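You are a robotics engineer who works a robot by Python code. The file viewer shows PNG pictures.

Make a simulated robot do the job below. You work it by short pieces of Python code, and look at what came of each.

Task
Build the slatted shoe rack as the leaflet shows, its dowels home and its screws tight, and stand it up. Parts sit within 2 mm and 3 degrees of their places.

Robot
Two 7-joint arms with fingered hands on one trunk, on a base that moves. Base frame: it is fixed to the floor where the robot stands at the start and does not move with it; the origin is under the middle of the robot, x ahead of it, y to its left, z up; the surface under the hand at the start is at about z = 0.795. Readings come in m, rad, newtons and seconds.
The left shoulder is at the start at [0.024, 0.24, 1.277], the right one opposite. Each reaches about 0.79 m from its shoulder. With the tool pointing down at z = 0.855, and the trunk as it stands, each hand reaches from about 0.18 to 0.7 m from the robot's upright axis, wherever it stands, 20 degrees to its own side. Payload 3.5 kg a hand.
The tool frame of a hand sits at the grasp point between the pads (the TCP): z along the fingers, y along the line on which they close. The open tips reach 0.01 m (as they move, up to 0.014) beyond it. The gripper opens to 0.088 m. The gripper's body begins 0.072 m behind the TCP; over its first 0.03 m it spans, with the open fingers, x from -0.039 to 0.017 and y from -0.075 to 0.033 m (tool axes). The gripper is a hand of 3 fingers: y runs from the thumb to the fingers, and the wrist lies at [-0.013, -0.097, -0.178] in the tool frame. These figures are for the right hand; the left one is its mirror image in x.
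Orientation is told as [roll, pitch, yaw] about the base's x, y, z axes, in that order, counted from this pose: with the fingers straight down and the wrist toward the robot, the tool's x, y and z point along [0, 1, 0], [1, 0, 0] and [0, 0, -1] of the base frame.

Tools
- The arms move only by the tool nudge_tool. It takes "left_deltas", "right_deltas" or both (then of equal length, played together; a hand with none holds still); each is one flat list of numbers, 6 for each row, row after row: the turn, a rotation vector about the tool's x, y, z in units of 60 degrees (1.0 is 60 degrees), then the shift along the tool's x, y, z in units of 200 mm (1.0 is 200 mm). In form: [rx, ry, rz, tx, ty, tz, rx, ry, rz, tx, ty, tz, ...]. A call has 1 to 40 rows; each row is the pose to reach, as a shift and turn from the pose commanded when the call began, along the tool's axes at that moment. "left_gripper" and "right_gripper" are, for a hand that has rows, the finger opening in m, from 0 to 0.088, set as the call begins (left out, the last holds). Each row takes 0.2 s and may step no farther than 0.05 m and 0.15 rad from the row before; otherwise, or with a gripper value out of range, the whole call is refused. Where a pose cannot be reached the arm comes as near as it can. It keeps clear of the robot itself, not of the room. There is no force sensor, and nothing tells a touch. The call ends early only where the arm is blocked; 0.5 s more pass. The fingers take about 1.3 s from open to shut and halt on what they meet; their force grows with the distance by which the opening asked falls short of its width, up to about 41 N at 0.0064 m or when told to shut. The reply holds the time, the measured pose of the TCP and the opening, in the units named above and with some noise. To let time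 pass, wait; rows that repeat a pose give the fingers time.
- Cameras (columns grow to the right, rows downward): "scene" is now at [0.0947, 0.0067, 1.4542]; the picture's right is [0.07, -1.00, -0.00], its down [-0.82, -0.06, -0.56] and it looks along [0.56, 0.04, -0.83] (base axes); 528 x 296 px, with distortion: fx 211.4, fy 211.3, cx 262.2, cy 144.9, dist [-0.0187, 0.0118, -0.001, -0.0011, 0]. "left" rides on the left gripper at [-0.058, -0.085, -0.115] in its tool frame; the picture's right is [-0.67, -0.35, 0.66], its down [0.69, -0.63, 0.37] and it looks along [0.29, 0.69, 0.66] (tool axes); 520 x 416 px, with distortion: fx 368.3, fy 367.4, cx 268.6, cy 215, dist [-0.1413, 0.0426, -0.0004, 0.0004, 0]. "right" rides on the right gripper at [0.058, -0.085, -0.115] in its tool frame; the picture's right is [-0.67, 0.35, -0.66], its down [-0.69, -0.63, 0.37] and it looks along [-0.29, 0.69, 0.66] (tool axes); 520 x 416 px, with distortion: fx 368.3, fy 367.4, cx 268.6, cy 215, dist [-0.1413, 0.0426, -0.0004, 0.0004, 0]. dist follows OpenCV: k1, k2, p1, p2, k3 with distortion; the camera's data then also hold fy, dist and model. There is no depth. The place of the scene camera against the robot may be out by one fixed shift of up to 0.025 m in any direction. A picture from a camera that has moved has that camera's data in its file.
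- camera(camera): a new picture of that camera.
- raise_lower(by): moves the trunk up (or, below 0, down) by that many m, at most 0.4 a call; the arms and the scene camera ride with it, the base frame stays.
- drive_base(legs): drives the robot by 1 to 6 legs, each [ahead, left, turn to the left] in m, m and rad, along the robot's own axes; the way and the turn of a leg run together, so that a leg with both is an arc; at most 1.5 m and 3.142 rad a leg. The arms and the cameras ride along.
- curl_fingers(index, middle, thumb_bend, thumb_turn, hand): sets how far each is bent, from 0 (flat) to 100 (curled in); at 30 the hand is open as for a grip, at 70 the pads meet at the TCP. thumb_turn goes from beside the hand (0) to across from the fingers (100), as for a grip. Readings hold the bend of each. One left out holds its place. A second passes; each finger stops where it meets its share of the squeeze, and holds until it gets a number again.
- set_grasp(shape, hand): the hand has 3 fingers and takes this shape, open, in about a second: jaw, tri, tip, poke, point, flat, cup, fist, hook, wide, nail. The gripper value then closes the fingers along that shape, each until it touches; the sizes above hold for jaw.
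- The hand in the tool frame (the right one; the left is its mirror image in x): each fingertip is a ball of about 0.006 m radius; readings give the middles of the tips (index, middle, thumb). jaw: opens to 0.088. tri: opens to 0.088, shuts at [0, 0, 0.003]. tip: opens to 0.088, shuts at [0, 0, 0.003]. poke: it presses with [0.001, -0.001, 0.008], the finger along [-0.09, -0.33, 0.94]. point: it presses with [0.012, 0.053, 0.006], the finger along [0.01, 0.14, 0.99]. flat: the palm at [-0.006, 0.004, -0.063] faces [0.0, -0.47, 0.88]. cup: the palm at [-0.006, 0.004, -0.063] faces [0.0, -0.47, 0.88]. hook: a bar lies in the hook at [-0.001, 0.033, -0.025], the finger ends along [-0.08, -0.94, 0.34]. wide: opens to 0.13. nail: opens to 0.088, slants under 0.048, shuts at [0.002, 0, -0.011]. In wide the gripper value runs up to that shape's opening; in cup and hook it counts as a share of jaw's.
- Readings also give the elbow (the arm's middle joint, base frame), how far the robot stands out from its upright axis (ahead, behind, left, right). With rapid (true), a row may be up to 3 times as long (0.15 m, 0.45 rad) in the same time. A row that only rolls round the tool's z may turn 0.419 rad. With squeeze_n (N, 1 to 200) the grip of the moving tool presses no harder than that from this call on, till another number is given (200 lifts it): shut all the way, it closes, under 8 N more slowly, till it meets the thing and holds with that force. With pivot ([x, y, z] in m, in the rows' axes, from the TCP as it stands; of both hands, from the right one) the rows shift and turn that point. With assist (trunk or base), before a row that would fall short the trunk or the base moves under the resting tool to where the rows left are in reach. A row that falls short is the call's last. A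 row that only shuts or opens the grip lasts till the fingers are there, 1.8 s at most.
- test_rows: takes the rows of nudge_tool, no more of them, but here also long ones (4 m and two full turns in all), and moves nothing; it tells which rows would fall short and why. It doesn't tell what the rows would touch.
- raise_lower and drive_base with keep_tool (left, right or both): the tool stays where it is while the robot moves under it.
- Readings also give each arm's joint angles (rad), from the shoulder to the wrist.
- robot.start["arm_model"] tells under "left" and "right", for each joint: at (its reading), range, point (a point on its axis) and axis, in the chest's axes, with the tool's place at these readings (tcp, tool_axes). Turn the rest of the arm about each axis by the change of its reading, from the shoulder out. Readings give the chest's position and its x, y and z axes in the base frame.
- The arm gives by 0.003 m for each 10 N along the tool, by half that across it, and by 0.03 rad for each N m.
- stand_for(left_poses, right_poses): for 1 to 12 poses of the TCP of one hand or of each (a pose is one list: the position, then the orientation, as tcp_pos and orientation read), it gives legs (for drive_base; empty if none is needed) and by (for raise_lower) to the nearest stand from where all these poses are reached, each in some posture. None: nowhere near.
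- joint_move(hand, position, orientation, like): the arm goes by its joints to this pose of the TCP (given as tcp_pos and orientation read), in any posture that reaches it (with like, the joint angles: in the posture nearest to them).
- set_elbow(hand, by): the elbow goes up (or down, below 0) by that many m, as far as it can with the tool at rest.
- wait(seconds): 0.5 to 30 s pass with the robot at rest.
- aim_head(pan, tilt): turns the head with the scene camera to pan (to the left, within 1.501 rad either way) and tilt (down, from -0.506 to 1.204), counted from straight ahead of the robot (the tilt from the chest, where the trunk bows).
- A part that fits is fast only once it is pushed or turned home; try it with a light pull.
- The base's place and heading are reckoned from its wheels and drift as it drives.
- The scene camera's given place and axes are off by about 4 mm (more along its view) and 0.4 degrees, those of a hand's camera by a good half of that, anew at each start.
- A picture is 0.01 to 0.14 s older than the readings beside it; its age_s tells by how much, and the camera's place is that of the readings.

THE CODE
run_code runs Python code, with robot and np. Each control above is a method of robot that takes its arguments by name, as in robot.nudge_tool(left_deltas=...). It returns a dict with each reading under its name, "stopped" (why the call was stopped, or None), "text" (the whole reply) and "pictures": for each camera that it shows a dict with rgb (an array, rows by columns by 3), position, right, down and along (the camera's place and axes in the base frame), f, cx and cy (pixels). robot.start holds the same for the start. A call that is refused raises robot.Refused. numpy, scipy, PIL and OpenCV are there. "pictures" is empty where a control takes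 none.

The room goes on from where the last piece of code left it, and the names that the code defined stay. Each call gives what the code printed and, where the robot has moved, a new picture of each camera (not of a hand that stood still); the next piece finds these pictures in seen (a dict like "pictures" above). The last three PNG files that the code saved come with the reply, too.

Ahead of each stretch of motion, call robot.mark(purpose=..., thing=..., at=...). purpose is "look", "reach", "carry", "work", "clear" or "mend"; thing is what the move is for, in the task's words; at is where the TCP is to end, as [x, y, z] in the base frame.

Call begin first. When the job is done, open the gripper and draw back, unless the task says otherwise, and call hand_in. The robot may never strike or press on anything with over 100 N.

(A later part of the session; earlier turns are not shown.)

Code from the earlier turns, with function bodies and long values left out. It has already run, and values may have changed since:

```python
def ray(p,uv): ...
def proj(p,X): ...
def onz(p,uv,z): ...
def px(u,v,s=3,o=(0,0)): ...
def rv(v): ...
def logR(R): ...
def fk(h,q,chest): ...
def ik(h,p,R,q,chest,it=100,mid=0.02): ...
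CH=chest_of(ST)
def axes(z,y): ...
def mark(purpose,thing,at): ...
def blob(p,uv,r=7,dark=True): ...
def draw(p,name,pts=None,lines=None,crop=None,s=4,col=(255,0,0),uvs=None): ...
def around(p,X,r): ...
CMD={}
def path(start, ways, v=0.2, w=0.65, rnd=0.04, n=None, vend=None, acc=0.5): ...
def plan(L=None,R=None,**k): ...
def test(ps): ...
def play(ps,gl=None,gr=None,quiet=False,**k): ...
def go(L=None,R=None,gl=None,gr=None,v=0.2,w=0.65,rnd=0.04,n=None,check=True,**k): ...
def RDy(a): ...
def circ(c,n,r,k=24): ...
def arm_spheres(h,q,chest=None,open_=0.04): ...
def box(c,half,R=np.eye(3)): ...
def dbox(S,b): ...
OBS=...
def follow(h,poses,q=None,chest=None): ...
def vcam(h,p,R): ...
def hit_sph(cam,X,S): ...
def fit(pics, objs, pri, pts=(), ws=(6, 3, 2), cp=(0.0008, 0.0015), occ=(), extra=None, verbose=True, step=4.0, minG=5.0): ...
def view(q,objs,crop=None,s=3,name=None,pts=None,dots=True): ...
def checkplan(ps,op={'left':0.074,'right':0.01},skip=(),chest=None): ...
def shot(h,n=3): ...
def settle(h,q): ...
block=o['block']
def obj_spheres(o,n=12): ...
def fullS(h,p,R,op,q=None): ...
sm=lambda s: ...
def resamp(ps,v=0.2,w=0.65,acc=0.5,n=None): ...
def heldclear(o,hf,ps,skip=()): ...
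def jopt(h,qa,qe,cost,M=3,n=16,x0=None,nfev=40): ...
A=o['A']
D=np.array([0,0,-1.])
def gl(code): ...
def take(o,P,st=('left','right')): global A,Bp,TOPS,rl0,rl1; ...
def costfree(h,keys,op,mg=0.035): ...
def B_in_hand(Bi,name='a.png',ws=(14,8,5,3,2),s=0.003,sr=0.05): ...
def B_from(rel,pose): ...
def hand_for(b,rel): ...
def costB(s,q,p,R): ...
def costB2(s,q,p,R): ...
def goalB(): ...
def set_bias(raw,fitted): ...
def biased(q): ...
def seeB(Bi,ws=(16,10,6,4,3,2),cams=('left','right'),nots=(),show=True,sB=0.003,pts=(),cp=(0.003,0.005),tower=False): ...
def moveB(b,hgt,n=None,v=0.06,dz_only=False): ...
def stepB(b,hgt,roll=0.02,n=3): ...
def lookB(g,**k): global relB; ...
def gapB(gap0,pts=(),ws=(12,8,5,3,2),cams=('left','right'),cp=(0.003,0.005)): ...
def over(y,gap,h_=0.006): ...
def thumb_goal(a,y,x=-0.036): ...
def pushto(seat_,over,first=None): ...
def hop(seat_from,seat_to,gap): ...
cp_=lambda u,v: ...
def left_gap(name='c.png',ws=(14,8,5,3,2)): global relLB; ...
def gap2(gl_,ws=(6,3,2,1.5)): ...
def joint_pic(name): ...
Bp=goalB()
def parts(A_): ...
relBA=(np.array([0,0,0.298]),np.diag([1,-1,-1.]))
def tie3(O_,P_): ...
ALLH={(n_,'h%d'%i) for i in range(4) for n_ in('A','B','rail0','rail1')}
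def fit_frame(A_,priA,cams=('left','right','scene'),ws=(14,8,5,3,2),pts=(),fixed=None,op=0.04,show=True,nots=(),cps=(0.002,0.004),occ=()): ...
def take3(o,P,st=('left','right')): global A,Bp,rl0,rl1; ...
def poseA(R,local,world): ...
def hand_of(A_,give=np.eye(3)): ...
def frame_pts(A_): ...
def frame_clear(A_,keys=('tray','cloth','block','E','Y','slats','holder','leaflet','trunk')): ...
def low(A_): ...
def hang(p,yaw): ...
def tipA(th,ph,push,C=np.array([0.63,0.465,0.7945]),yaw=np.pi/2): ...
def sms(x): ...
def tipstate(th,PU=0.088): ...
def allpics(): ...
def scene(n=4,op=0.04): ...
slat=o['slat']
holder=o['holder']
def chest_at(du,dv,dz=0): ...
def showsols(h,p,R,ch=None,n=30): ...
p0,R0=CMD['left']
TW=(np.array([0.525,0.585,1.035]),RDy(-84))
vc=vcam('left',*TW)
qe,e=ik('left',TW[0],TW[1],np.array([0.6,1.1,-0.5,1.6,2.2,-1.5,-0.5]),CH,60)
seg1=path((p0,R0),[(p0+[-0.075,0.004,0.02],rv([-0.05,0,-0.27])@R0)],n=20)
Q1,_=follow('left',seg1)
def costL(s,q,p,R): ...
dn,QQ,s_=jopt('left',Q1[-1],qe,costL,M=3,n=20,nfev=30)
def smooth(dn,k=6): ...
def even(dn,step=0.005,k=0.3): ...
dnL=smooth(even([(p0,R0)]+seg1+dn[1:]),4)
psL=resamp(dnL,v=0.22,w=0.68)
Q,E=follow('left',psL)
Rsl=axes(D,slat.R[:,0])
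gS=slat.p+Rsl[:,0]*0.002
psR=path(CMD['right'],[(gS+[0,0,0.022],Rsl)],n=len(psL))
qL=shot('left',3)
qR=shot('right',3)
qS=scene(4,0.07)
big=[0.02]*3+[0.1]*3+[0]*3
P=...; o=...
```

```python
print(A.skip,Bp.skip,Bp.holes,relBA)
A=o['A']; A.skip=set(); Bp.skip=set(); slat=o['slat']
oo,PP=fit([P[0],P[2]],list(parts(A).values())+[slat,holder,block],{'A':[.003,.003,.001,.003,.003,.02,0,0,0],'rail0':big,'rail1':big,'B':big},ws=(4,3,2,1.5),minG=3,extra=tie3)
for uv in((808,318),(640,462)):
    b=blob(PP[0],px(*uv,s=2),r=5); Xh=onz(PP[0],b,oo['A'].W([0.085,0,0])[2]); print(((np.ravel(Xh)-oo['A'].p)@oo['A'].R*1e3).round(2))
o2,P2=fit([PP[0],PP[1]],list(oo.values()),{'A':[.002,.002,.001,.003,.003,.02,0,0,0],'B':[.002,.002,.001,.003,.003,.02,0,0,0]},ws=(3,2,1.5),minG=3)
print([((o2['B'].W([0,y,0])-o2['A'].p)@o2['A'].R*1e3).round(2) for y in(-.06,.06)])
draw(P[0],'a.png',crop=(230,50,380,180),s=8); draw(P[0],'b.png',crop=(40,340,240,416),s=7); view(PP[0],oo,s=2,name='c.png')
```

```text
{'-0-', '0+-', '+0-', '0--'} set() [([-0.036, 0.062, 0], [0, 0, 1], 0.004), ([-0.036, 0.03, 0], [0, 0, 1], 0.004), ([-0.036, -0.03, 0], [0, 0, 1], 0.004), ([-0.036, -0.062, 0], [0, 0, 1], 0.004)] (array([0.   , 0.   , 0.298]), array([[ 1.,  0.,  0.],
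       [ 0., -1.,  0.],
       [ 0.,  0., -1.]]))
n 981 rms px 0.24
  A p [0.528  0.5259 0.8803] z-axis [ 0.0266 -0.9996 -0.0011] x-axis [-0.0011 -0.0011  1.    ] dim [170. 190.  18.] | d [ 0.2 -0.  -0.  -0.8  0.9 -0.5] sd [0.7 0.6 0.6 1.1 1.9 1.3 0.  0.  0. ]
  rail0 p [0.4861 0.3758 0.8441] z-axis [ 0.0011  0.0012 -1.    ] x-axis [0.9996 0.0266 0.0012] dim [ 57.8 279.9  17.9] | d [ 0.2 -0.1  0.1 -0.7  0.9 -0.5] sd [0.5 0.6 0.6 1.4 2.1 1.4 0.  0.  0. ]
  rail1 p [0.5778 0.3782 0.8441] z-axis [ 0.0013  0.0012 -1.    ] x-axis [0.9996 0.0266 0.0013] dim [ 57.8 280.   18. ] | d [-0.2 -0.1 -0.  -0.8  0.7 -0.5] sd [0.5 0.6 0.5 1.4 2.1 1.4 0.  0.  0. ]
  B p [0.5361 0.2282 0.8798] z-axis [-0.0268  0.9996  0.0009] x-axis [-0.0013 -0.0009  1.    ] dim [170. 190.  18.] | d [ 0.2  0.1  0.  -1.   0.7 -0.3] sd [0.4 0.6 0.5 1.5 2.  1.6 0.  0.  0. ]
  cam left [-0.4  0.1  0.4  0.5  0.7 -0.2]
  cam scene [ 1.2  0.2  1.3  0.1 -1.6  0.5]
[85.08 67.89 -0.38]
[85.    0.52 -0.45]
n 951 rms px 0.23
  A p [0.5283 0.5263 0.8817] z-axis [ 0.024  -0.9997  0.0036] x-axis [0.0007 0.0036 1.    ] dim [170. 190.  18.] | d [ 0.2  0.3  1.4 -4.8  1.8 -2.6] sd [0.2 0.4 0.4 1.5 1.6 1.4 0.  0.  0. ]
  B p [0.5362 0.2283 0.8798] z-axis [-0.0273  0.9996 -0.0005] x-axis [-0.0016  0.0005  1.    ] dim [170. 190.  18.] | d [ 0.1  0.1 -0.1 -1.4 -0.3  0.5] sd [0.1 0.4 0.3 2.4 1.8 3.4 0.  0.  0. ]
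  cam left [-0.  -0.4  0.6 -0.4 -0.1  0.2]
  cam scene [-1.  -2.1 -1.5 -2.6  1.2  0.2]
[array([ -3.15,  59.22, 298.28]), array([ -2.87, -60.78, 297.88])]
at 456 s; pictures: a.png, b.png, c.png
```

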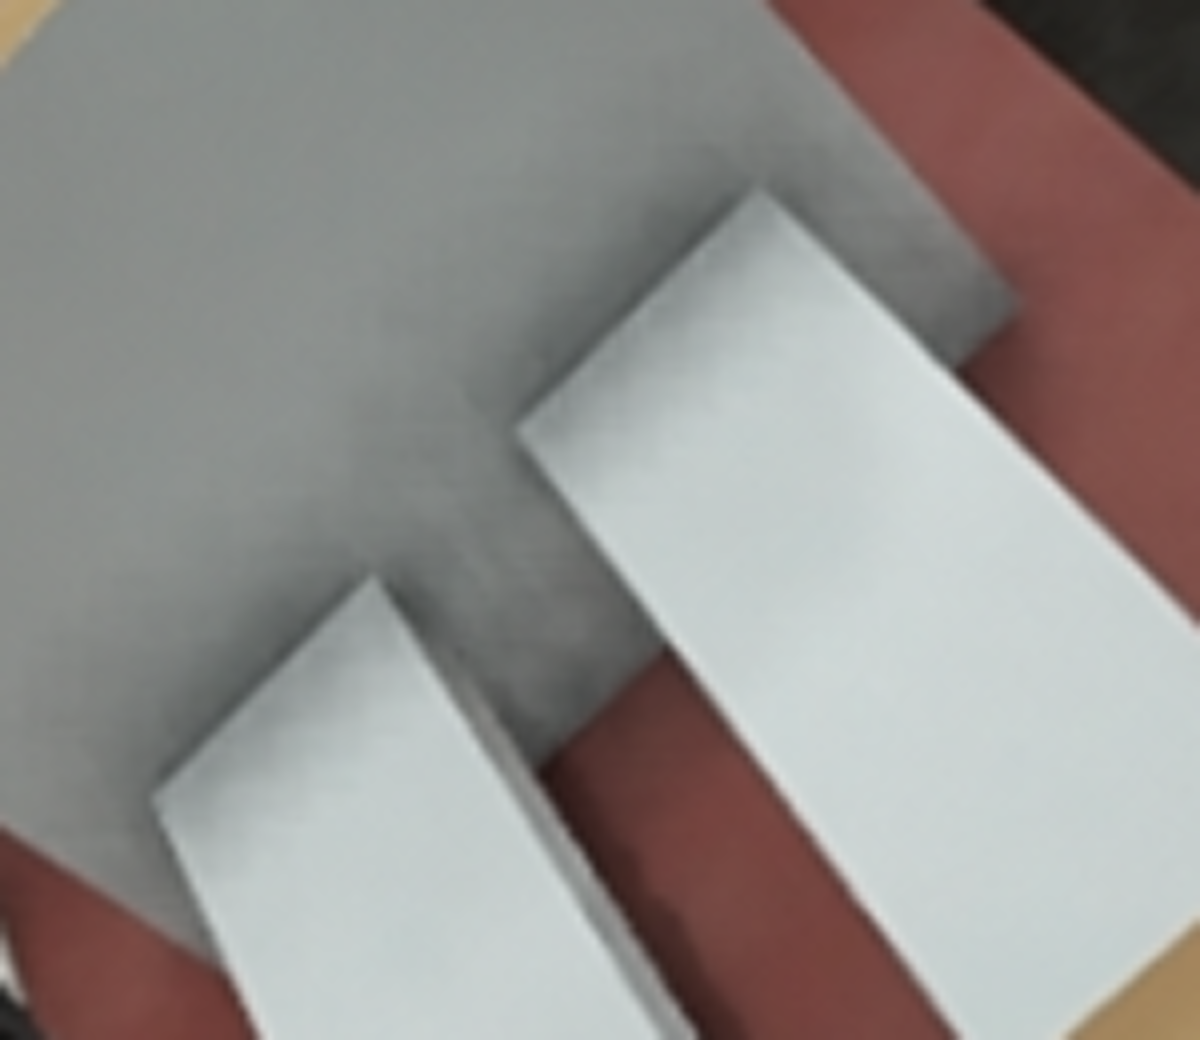

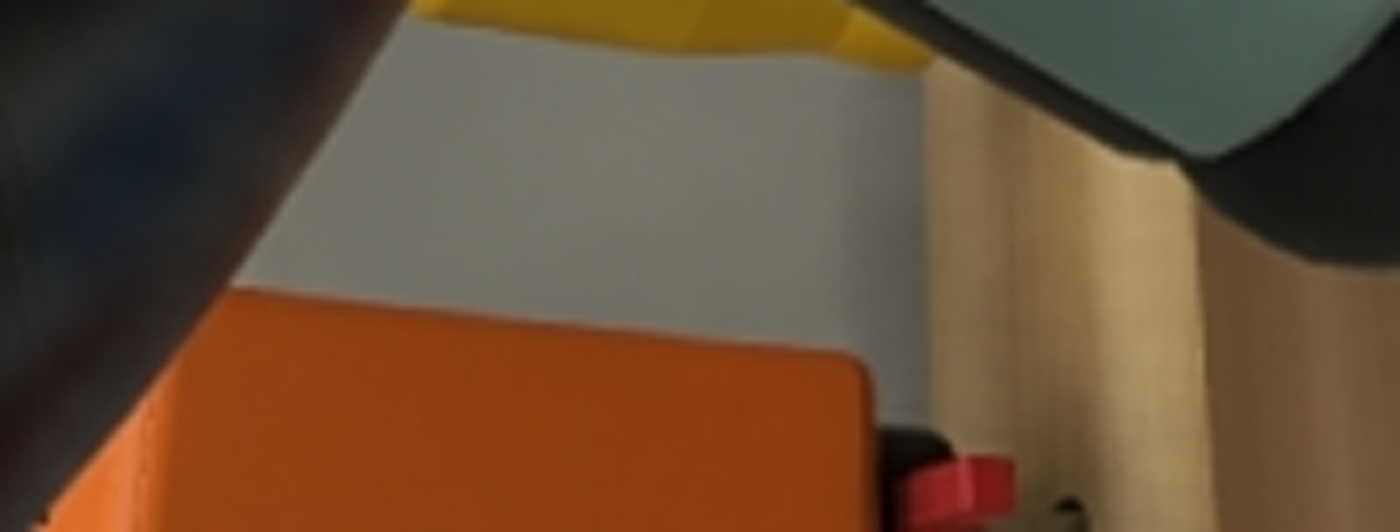

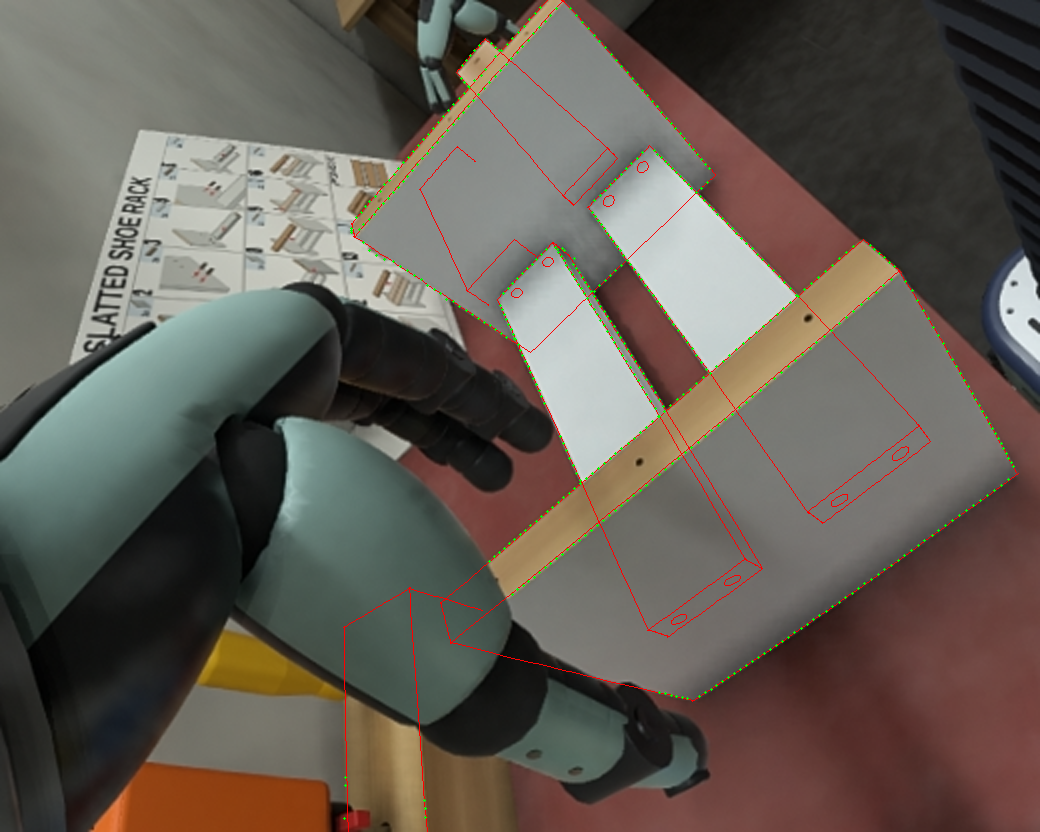

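```python
PY=0.068
A=oo['A']; take3(oo,[]); settle('right',P[1]); qL0=PP[0]; settle('left',qL0)
HLpx={0:blob(qL0,px(808,318,s=2),r=5),1:blob(qL0,px(640,462,s=2),r=5)}
Rsl=axes(D,slat.R[:,0]); gS=slat.p+Rsl[:,0]*0.002; gS[2]=0.8357
mark('reach','front slat',gS)
go(R=[(gS,Rsl)],v=0.06,quiet=True)
r=play({'right':[CMD['right']]},gr=0.04,squeeze_n=14); print(r['right_fingertips'])
qR=shot('right',3); qR['cp']=(0.001,0.002); qR['not']=ALLH
o,P=fit([qR],[slat,holder],{'slat':[.002,0.0001,0.0005,0.003,0.01,.01,0,0,0]},ws=(8,5,3,2),minG=3)
view(P[0],o,s=2,name='a.png')
```

```text
right true-cmd mm [ 0.3  1.5 -0.6] mrad [ 1.3  8.5 -5.1]
left true-cmd mm [ 2.6  2.5 -5.5] mrad [-12.2  -6.   -4.8]
["right joints allow a turn about the tool's z of: [2.269, -5.585]"]
right n 1 at [0.5199 0.0085 0.8354] err mm [-1.1 -1.  -0.3] rot [-0.002  0.004 -0.006] grip 0.0419 q [ 0.68  1.06 -1.29  1.78  0.56 -0.92  1.57]
["right joints allow a turn about the tool's z of: [2.269, -5.585]"]
[[0.005, 0.0262, 0.0029], [-0.0083, 0.0267, 0.0033], [-0.001, -0.0298, 0.0033]]
n 194 rms px 0.40
  slat p [0.519  0.0075 0.8301] z-axis [ 0.0165 -0.0019  0.9999] x-axis [ 0.997   0.075  -0.0163] dim [ 48.1 340.4  13.8] | d [-2.1 -0.   0.1  2.  16.5  1.2] sd [0.4 0.1 0.4 2.1 4.8 2.2 0.  0.  0. ]
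  cam right [-1.9 -2.5  3.2 -2.4 -6.5  2.7]
at 458 s; pictures: scene, right, a.png
```

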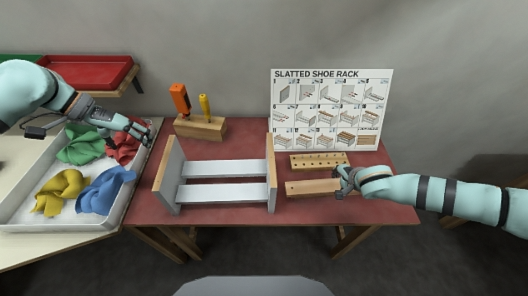

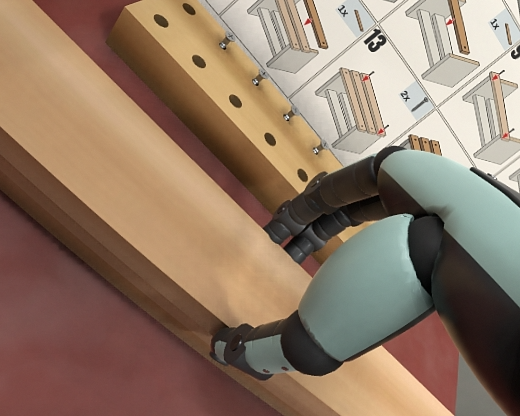

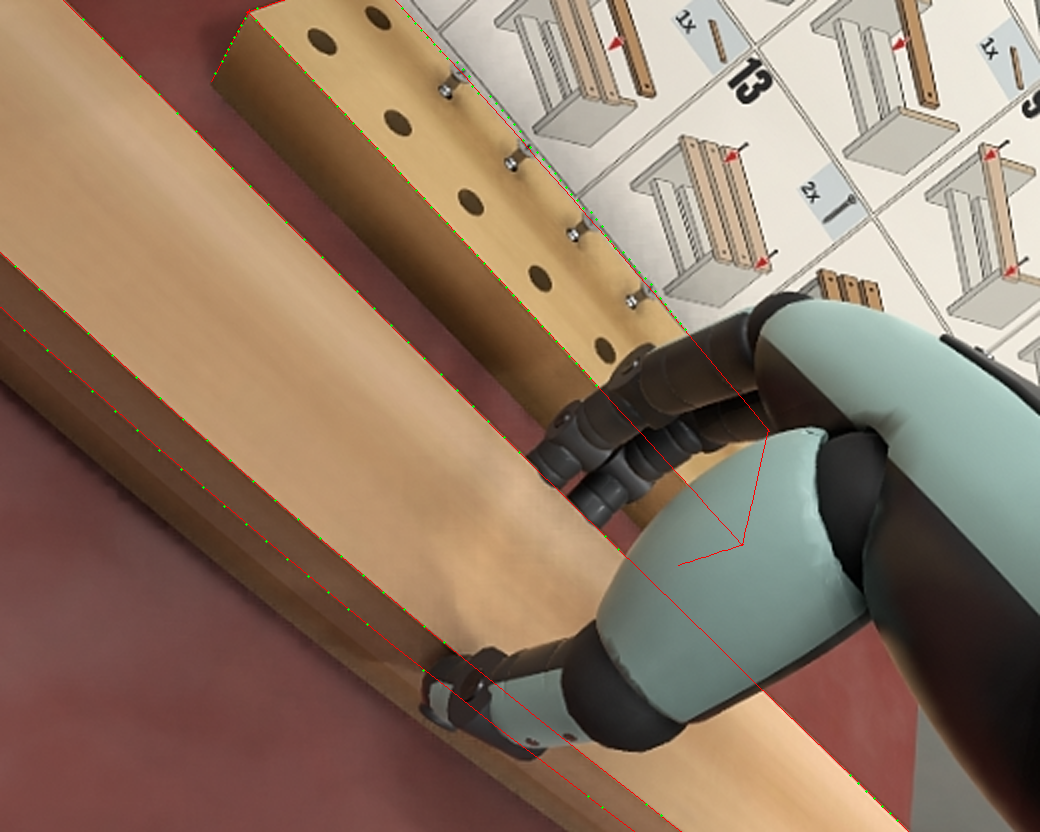

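```python
settle('right',P[0])
sl=slat.copy(); sl.p=np.array([o['slat'].p[0],o['slat'].p[1],0.8301]); sl.name='s0'
sl.holes=[([0,0.149,0],[0,0,1],0.0024),([0,-0.149,0],[0,0,1],0.0024)]
def slat_goal(k,h=0.0,A_=None):
    A_=A_ or A; g=sl.copy(); g.p=A_.W([0.085+0.0069+h,PY*(1-k),0.149]); g.R=np.c_[-A_.R[:,1],-A_.R[:,2],A_.R[:,0]]; return g
def hand_to(o_from,hand,o_to):
    dR=o_to.R@o_from.R.T; return o_to.p+dR@(hand[0]-o_from.p),dR@hand[1]
H0=CMD['right']; tg=hand_to(sl,H0,slat_goal(0,0.012)); print(tg)
ps=plan(R=[(H0[0]+[-0.004,0,0.04],H0[1]),(H0[0]+[-0.03,0.0,0.175],H0[1]),(tg[0]+[0,-0.03,0.02],tg[1]),tg],v=0.2,rnd=0.04)
OBS['slats']=box([0.52,0.0,0.809],[0.026,0.185,0.0145],slat.R)
checkplan(ps,op={'left':0.07,'right':0.048},skip=('slats',))
for p,R in ps['right']:
    k=sl.copy(); dR=R@H0[1].T; k.p=p+dR@(sl.p-H0[0]); k.R=dR@sl.R; S=obj_spheres(k,n=25)
    print({kk:int(dbox(S,OBS[kk]).min()*1e3) for kk in('A','B')},end=' ')
Q,E=follow('right',ps['right']); S=arm_spheres('right',Q[-1],open_=0.048); g=slat_goal(0,0.012)
print(hit_sph(qS['position'],g.W([[0,y,0.007] for y in(-.17,-.149,-.1,-.05,.05,.1,.149,.17)]),S))
```

```text
right true-cmd mm [ 0.9  0.1 -1.5] mrad [ 2.6 10.1 -5. ]
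(array([0.4669, 0.377 , 0.9881]), array([[-0.0266,  0.9996,  0.0011],
       [ 0.9996,  0.0266,  0.0011],
       [ 0.0011,  0.0011, -1.    ]]))
right ik err 0.0001 max dq [0.05 0.14 0.02 0.11 0.1  0.16 0.12] end [ 1.24  0.16 -1.36  1.7   1.23 -2.04  2.38] [(32, 'ho'), (46, 'ho'), (73, 'ho'), (99, 'tr'), (100, 'tr'), (100, 'tr'), (97, 'tr'), (93, 'tr'), (87, 'tr'), (56, 'B'), (35, 'B'), (33, 'B'), (47, 'B'), (50, 'tr'), (43, 'tr'), (39, 'tr'), (38, 'tr')]
every row is in reach
{'A': 334, 'B': 36} {'A': 334, 'B': 36} {'A': 334, 'B': 36} {'A': 334, 'B': 36} {'A': 333, 'B': 35} {'A': 323, 'B': 36} {'A': 295, 'B': 31} {'A': 257, 'B': 30} {'A': 219, 'B': 30} {'A': 182, 'B': 30} {'A': 144, 'B': 30} {'A': 108, 'B': 30} {'A': 73, 'B': 30} {'A': 42, 'B': 30} {'A': 25, 'B': 25} {'A': 14, 'B': 14} {'A': 9, 'B': 9} [ True  True  True  True  True  True  True False]
at 458 s; pictures: scene
```

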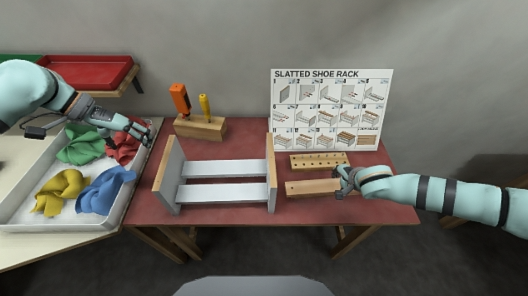

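```python
mark('carry','front slat',tg[0]-[0,0,0.012])
r=play(ps)
def fit_slat(s_,others=(),sp=0.003,sr=0.03,ws=(12,8,5,3,2),cams=('left','right','scene'),op=0.048,priA=[.001,.001,.0005,.001,.001,.004,0,0,0],pri=None,show=True,nots=(),pts=(),occ=()):
    qs=[]
    for c in cams:
        q=scene(4,op) if c=='scene' else shot(c,3)
        if c!='scene': q['cp']=(0.003,0.005)
        q['not']=ALLH|set(nots); qs.append(q)
    pr={'A':priA,'rail0':big,'rail1':big,'B':big,s_.name:pri or [sp]*3+[sr]*3+[0]*3}
    o,P=fit(qs,list(parts(A).values())+[s_]+list(others),pr,ws=ws,minG=3,extra=tie3,verbose=False,pts=pts,occ=occ)
    print('A moved',((o['A'].p-A.p)*1e3).round(1),(logR(o['A'].R@A.R.T)*1e3).round(1),{q['cam']:((k['position']-q['position'])*1e3).round(1) for q,k in zip(qs,P)})
    if show:
        for q,n_ in zip(P,'abc'): view(q,o,s=3 if q['cam']=='scene' else 2,name=n_+'.png',dots=q['cam']!='scene')
    return o,P
def slat_err(s_,k,A_):
    g=slat_goal(k,0,A_)
    print('left hole',((s_.W([0,0.149,0])-g.W([0,0.149,0]))*1e3).round(2),'right hole',((s_.W([0,-0.149,0])-g.W([0,-0.149,0]))*1e3).round(2),'rot',(logR(s_.R@g.R.T)*1e3).round(1))
o,P=fit_slat(slat_goal(0,0.012),others=[holder])
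slat_err(o['s0'],0,o['A'])
```

```text
right n 17 at [0.4674 0.3734 0.989 ] err mm [ 0.5 -3.6  0.9] rot [-0.     0.007  0.   ] grip 0.0415 q [ 1.28  0.19 -1.37  1.74  1.26 -2.03  2.41]
["right joints allow a turn about the tool's z of: [0.349, -3.316]"]
A moved [-1.6 -0.6 -0.1] [ 0.8 -0.1 -1.3] {'left': array([ 2.5,  0.5, -1.7]), 'right': array([ 1.8,  3.9, -1.2]), 'scene': array([-1.5,  0. ,  1.1])}
left hole [ 1.82 -0.52 13.29] right hole [ 0.27 -0.53  9.82] rot [11.2 20.6 -5.1]
at 463 s; pictures: scene, right, a.png, b.png, c.png
```

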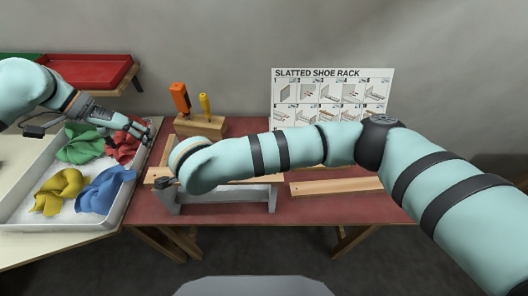

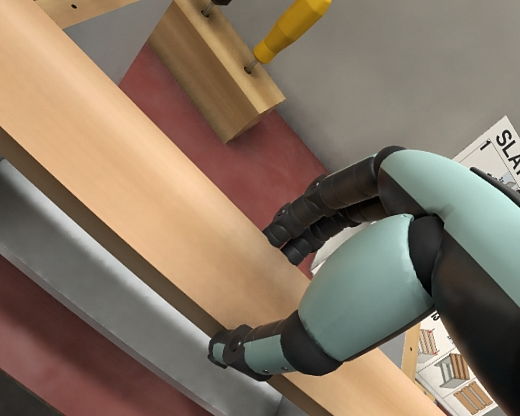

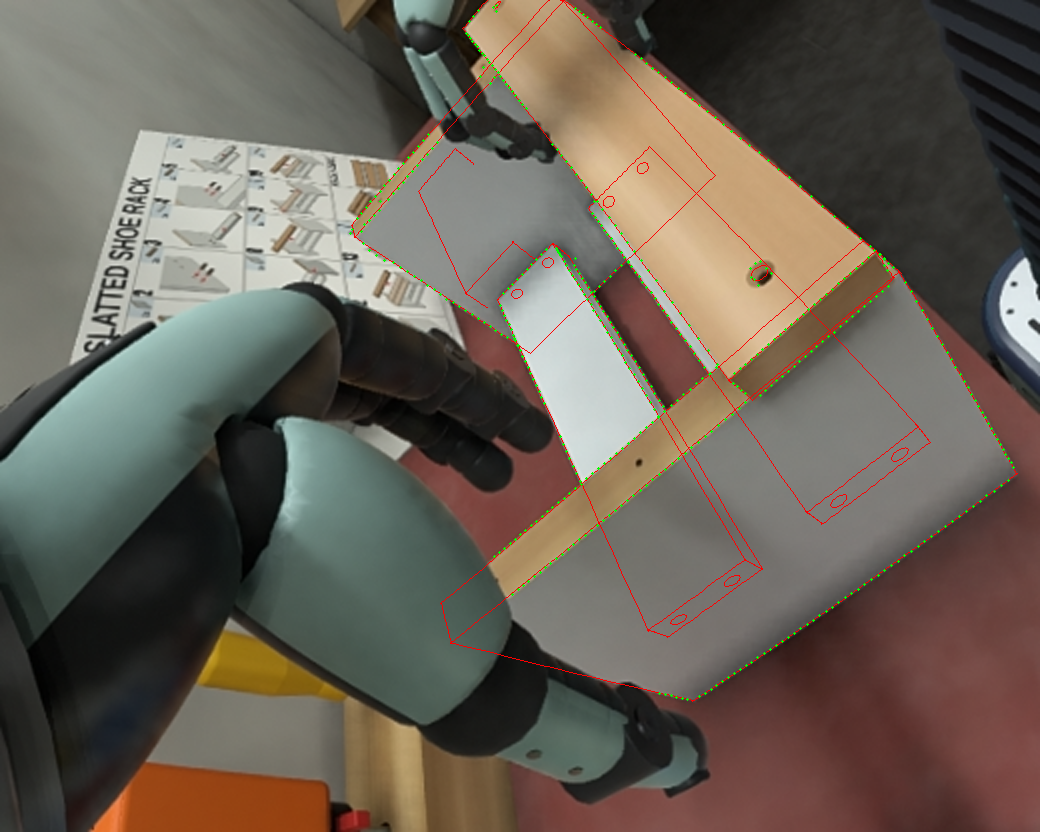

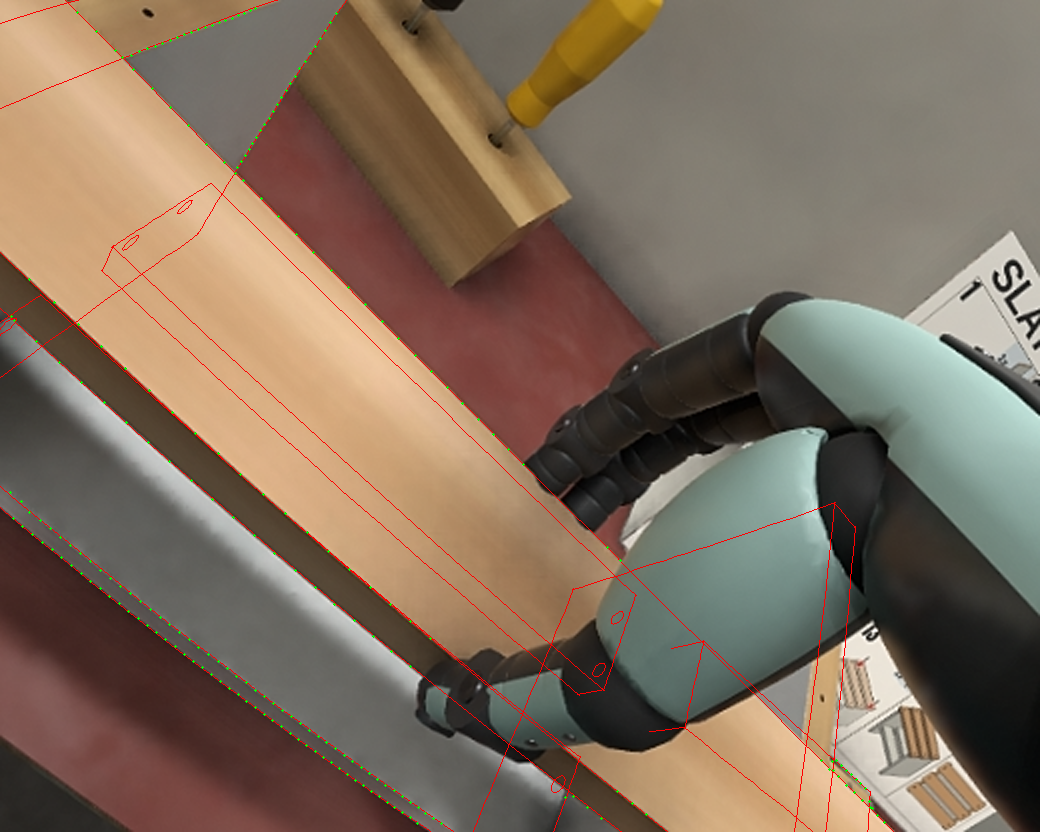

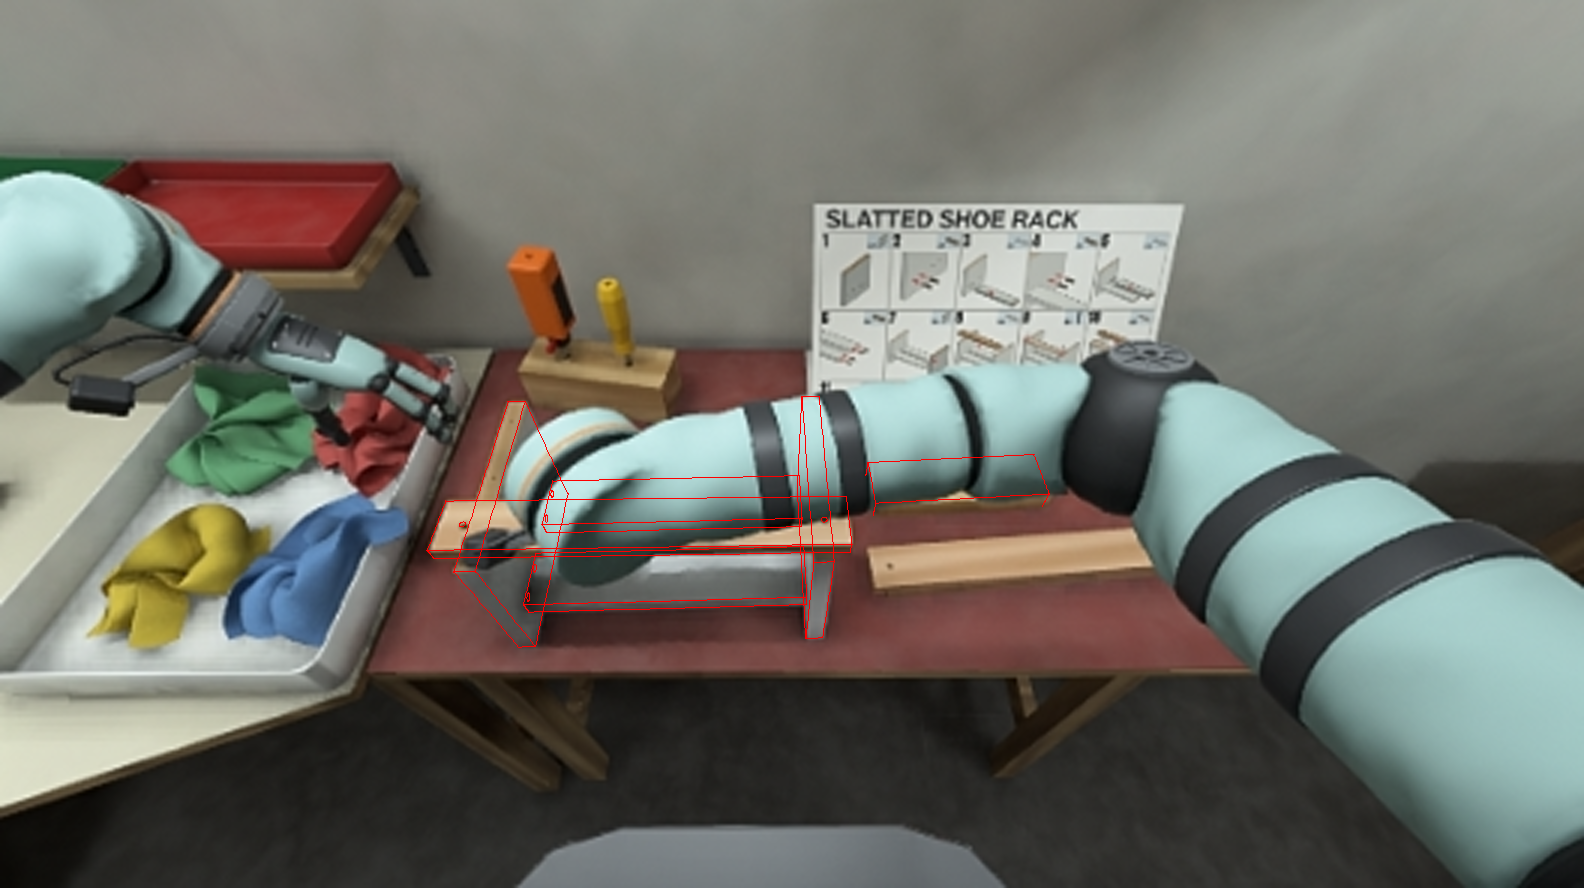

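```python
s0=o['s0']; c=s0.W([0,0.149,0.0069])
draw(P[0],'a.png',crop=around(P[0],c,20),s=22,lines=[circ(c,s0.R[:,2],0.004),circ(c-s0.R[:,2]*0.002,s0.R[:,2],0.0022)])
draw(P[0],'b.png',crop=around(P[0],c,20),s=22)
```

```text
at 463 s; pictures: a.png, b.png
```

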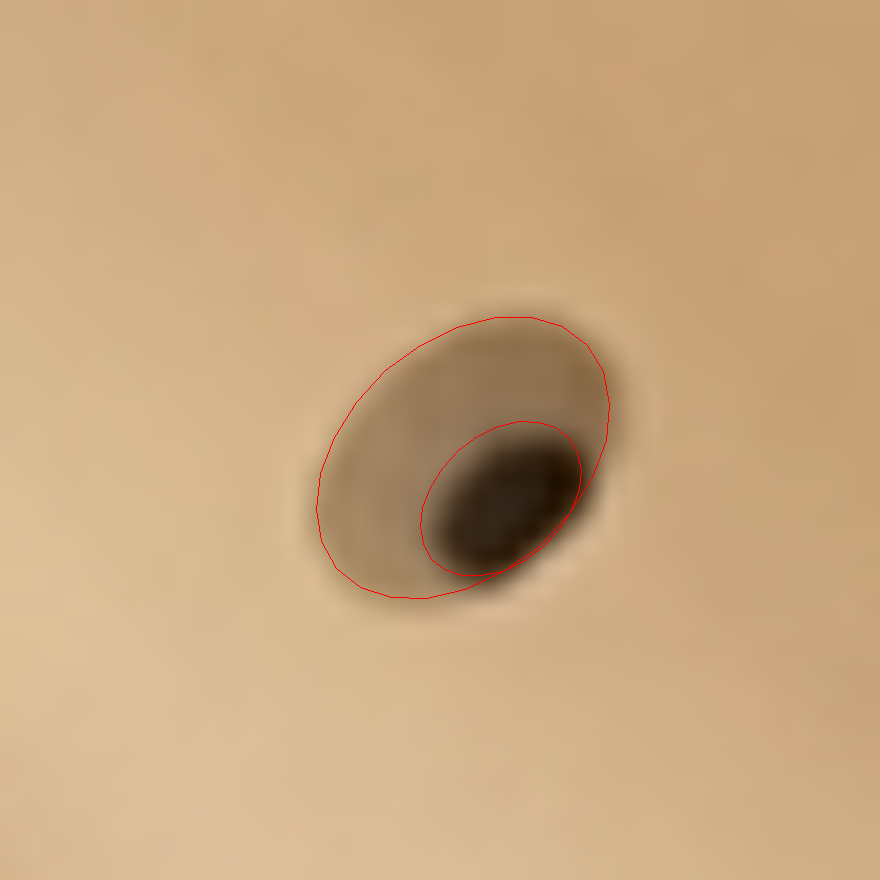

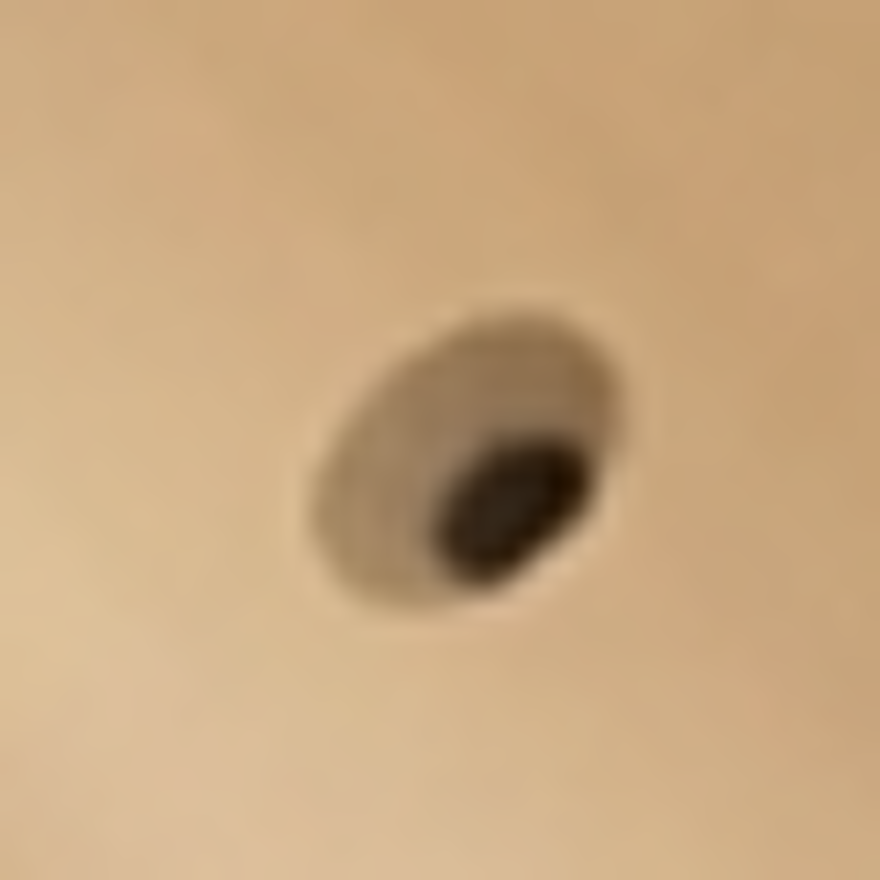

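```python
sl.holes=[([0,0.149,0],[0,0,1],0.0042),([0,-0.149,0],[0,0,1],0.0042)]; s0.holes=sl.holes
o,P=fit_slat(s0,others=[holder],ws=(5,3,2,1.5),show=False)
slat_err(o['s0'],0,o['A'])
def pil(q,A_,y,z,r=4):
    X=A_.W([0.085,y,z]); b=blob(q,proj(q,X)[0],r=r); d=ray(q,b)[0]; t=((X-q['position'])@A_.R[:,0])/(d@A_.R[:,0]); return ((q['position']+t*d-A_.p)@A_.R*1e3).round(2)
print(pil(P[0],o['A'],0,0),pil(P[1],o['A'],0,0),pil(P[1],o['A'],-PY,0.298),pil(qL0,A,PY,0),pil(qL0,A,0,0))
```

```text
A moved [-0.9 -0.6  0.1] [ 0.4 -0.2  1.5] {'left': array([ 2.7,  0.5, -1.5]), 'right': array([ 2.6,  3.8, -1. ]), 'scene': array([-0.8, -0.2,  1.1])}
left hole [ 1.83 -0.54 13.21] right hole [ 0.29 -0.56  9.95] rot [10.4 20.2 -5. ]
[85.    0.12 -0.27] [85.    0.72  0.15] [ 85.   -70.44 302.36] [85.   67.87 -0.3 ] [85.    0.46 -0.42]
at 463 s; pictures: none, as the robot has not moved
```

```python
take3(o,[]); settle('right',P[1]); s0=o['s0']
tg=hand_to(s0,CMD['right'],slat_goal(0,0.0015))
go(R=[tg],v=0.04,n=4)
o,P=fit_slat(slat_goal(0,0.0015),others=[holder],ws=(6,4,2.5,1.5),show=False)
slat_err(o['s0'],0,o['A']); view(P[0],o,crop=(300,60,500,260),s=5,name='a.png')
```

```text
right true-cmd mm [ 1.  -2.5  0.9] mrad [ 0.1  8.7 -4.2]
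right n 4 at [0.4646 0.3756 0.9782] err mm [-2.1  0.4 -0.8] rot [-0.     0.001 -0.005] grip 0.042 q [ 1.26  0.17 -1.4   1.73  1.23 -2.04  2.43]
["right joints allow a turn about the tool's z of: [0.349, -3.316]"]
A moved [ 0.6 -0.2  0.3] [-0.1 -0.7  6.4] {'left': array([ 2.7, -0. , -1.4]), 'right': array([3.8, 4. , 0.1]), 'scene': array([ 0.4, -1.3,  1.1])}
left hole [-0.23  0.11  2.21] right hole [-2.56  0.04  3.9 ] rot [-5.6 -2.2 -7.8]
at 464 s; pictures: scene, right, a.png
```

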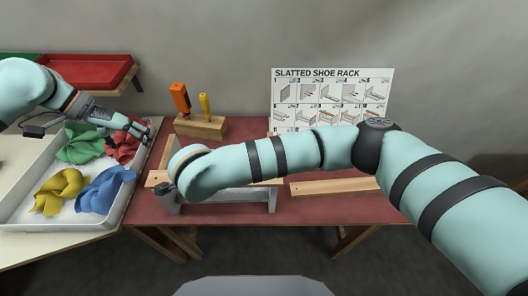

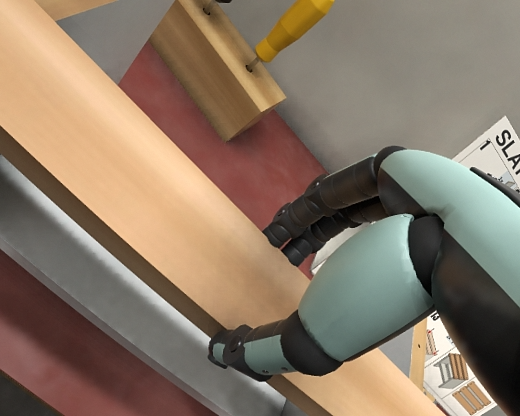

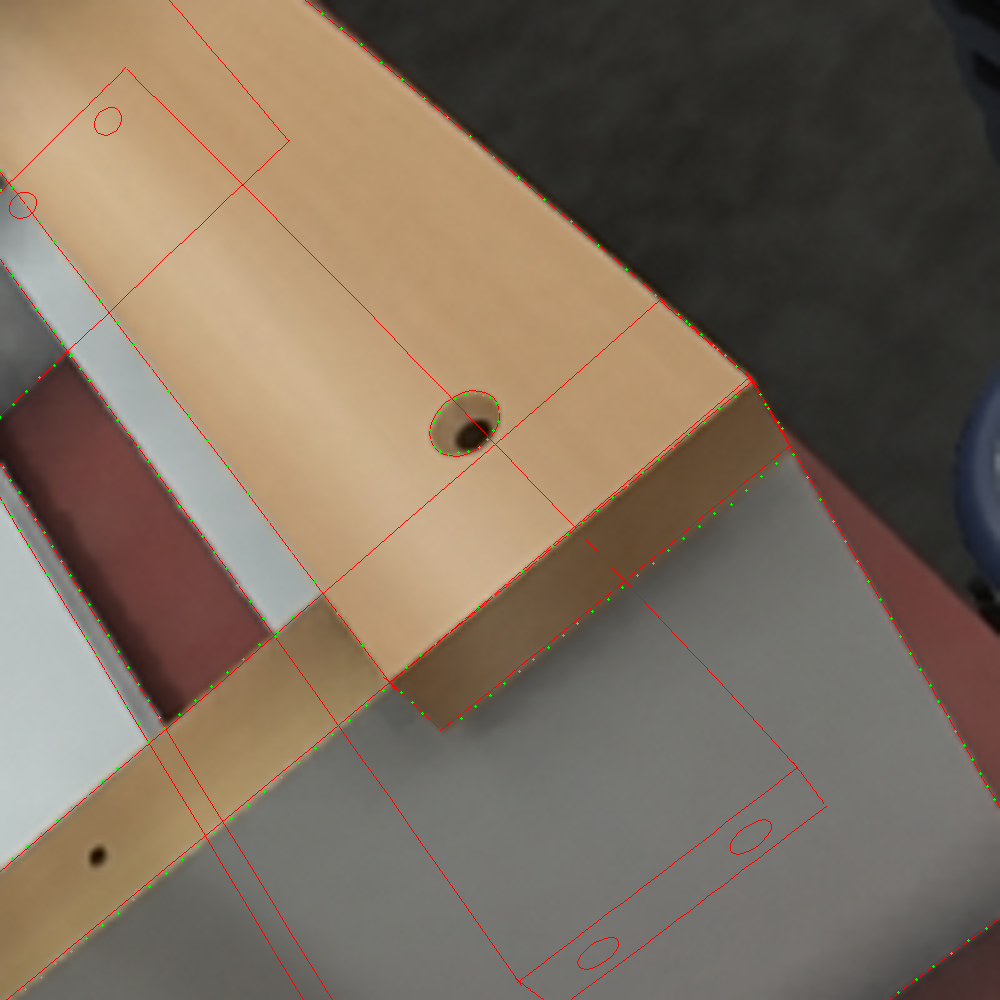

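```python
view(P[0],o,crop=(160,0,400,200),s=5,name='a.png'); view(P[1],o,s=2,name='b.png'); view(P[2],o,crop=(130,120,300,225),s=7,name='c.png')
```

```text
at 464 s; pictures: a.png, b.png, c.png
```

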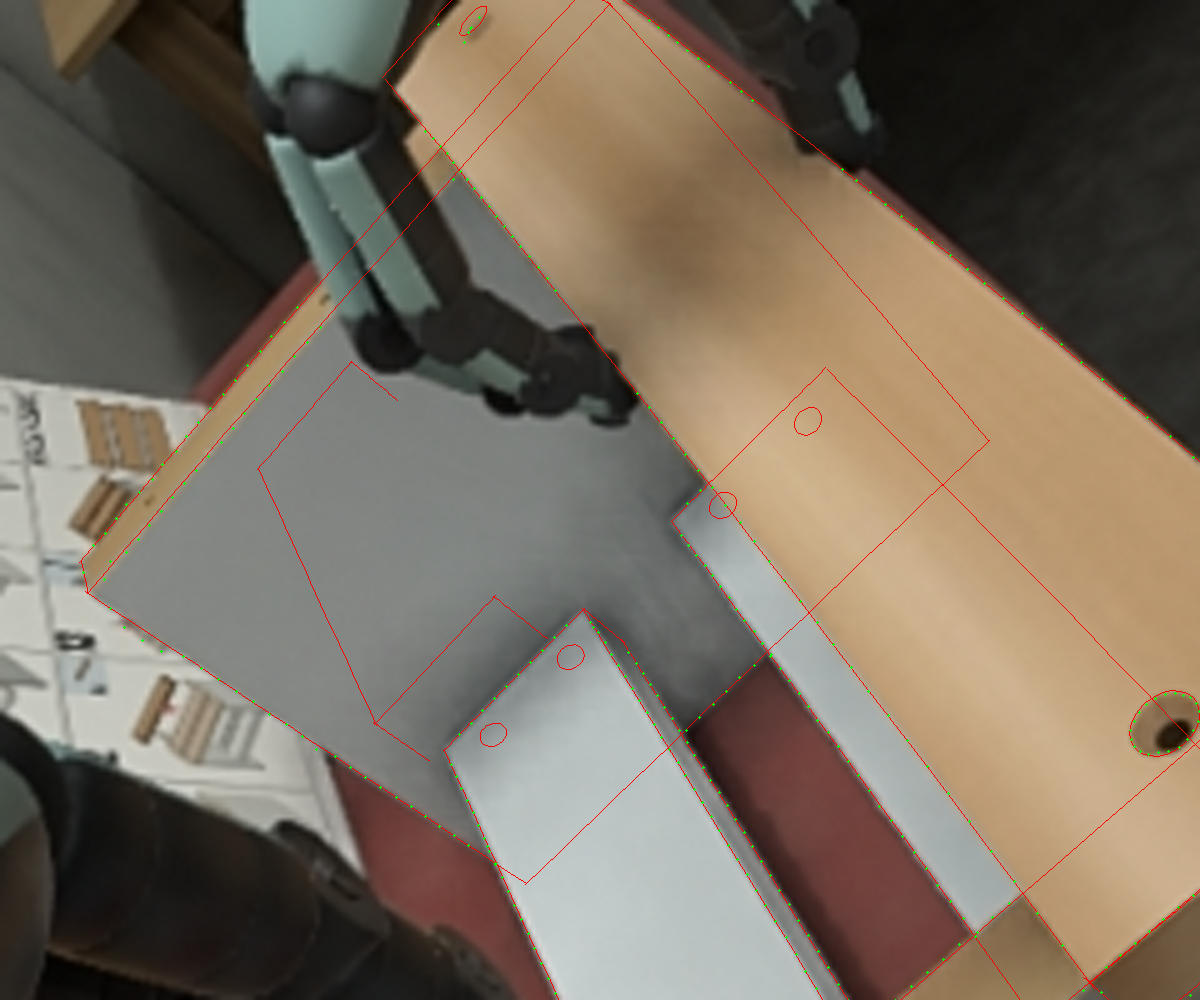

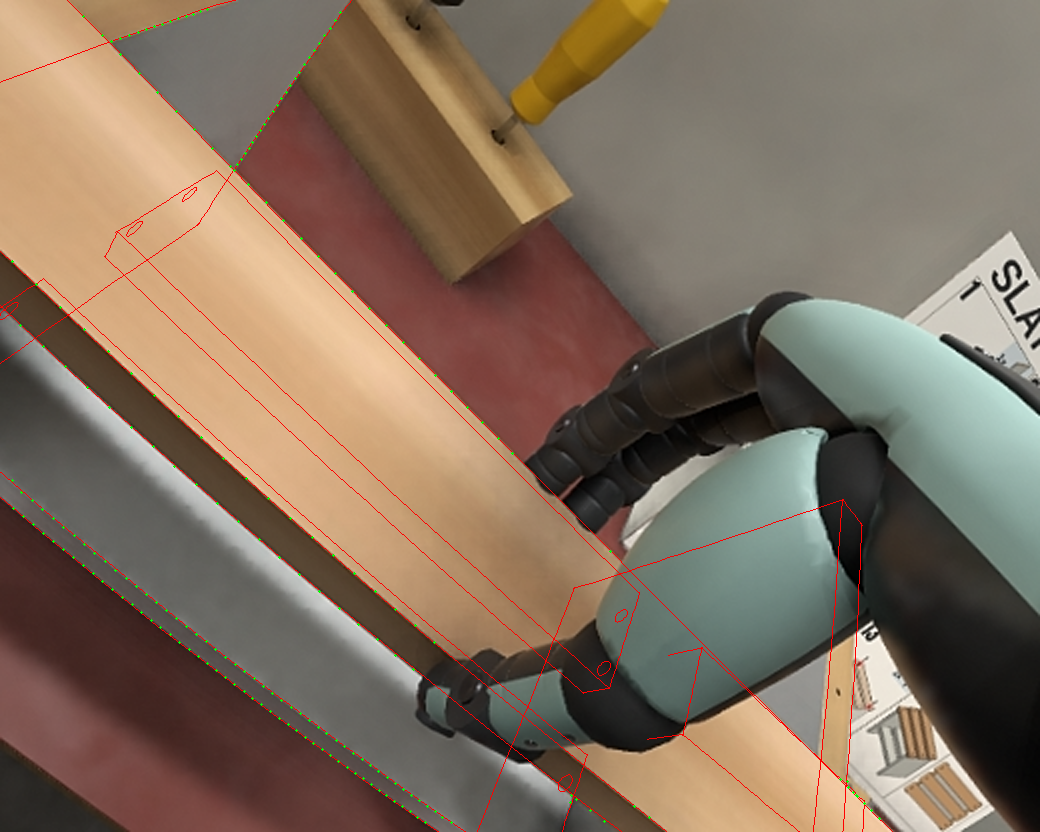

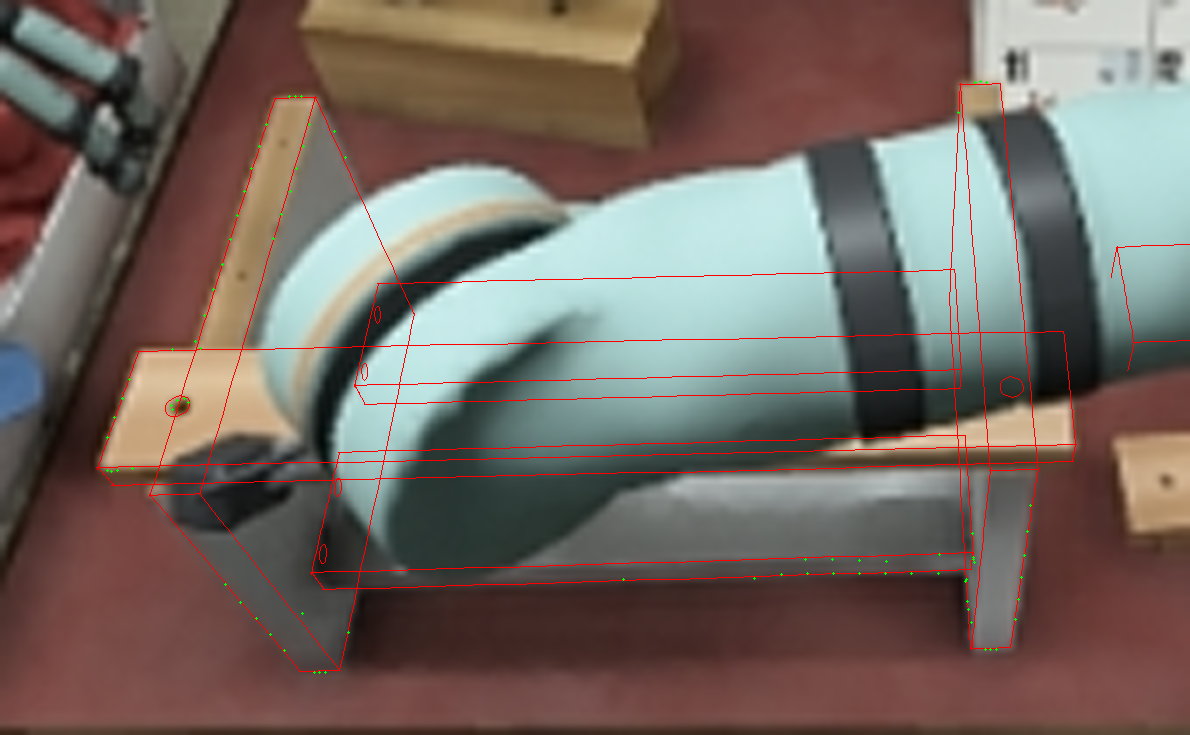

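```python
A_=o['A']; q=P[0]
print(pil(q,A_,0,0.298,r=2),pil(q,A_,-PY,0.298,r=2),pil(q,A_,0,0), pil(qL0,A,0,0.298,r=2),pil(qL0,A,-PY,0.298,r=2))
for pr_ in ([.003]*3+[.03]*3+[0]*3,[.003,.003,.0003,.001,.002,.03,0,0,0]):
    o1,P1=fit_slat(slat_goal(0,0.002),others=[],ws=(6,4,2.5,1.5),show=False,cams=('left',),pri=pr_,priA=[0]*9)
    slat_err(o1['s0'],0,o1['A']); print(pil(P1[0],o1['A'],0,0.298,r=2),pil(P1[0],o1['A'],0,0))
view(P1[0],o1,crop=(200,0,300,75),s=12,name='a.png'); view(qL0,parts(A),crop=(200,0,300,75),s=12,name='b.png')
```

```text
[ 85.     0.46 297.24] [ 85.   -67.68 297.16] [85.    0.07 -0.44] [ 85.    -0.33 295.95] [ 85.   -67.87 296.62]
A moved [0. 0. 0.] [0. 0. 0.] {'left': array([ 2.9,  0.4, -1.8])}
left hole [-0.29  0.24  2.2 ] right hole [-2.54  0.19  1.7 ] rot [  1.9 -11.8  -7.6]
[ 85.     0.86 296.34] [85.    0.23 -0.44]
A moved [0. 0. 0.] [0. 0. 0.] {'left': array([ 3. ,  0.4, -1.8])}
left hole [-0.31  0.11  2.03] right hole [-2.56  0.05  1.94] rot [ 0.3 -0.8 -7.5]
[ 85.     0.84 296.44] [85.    0.2  -0.45]
at 464 s; pictures: a.png, b.png
```

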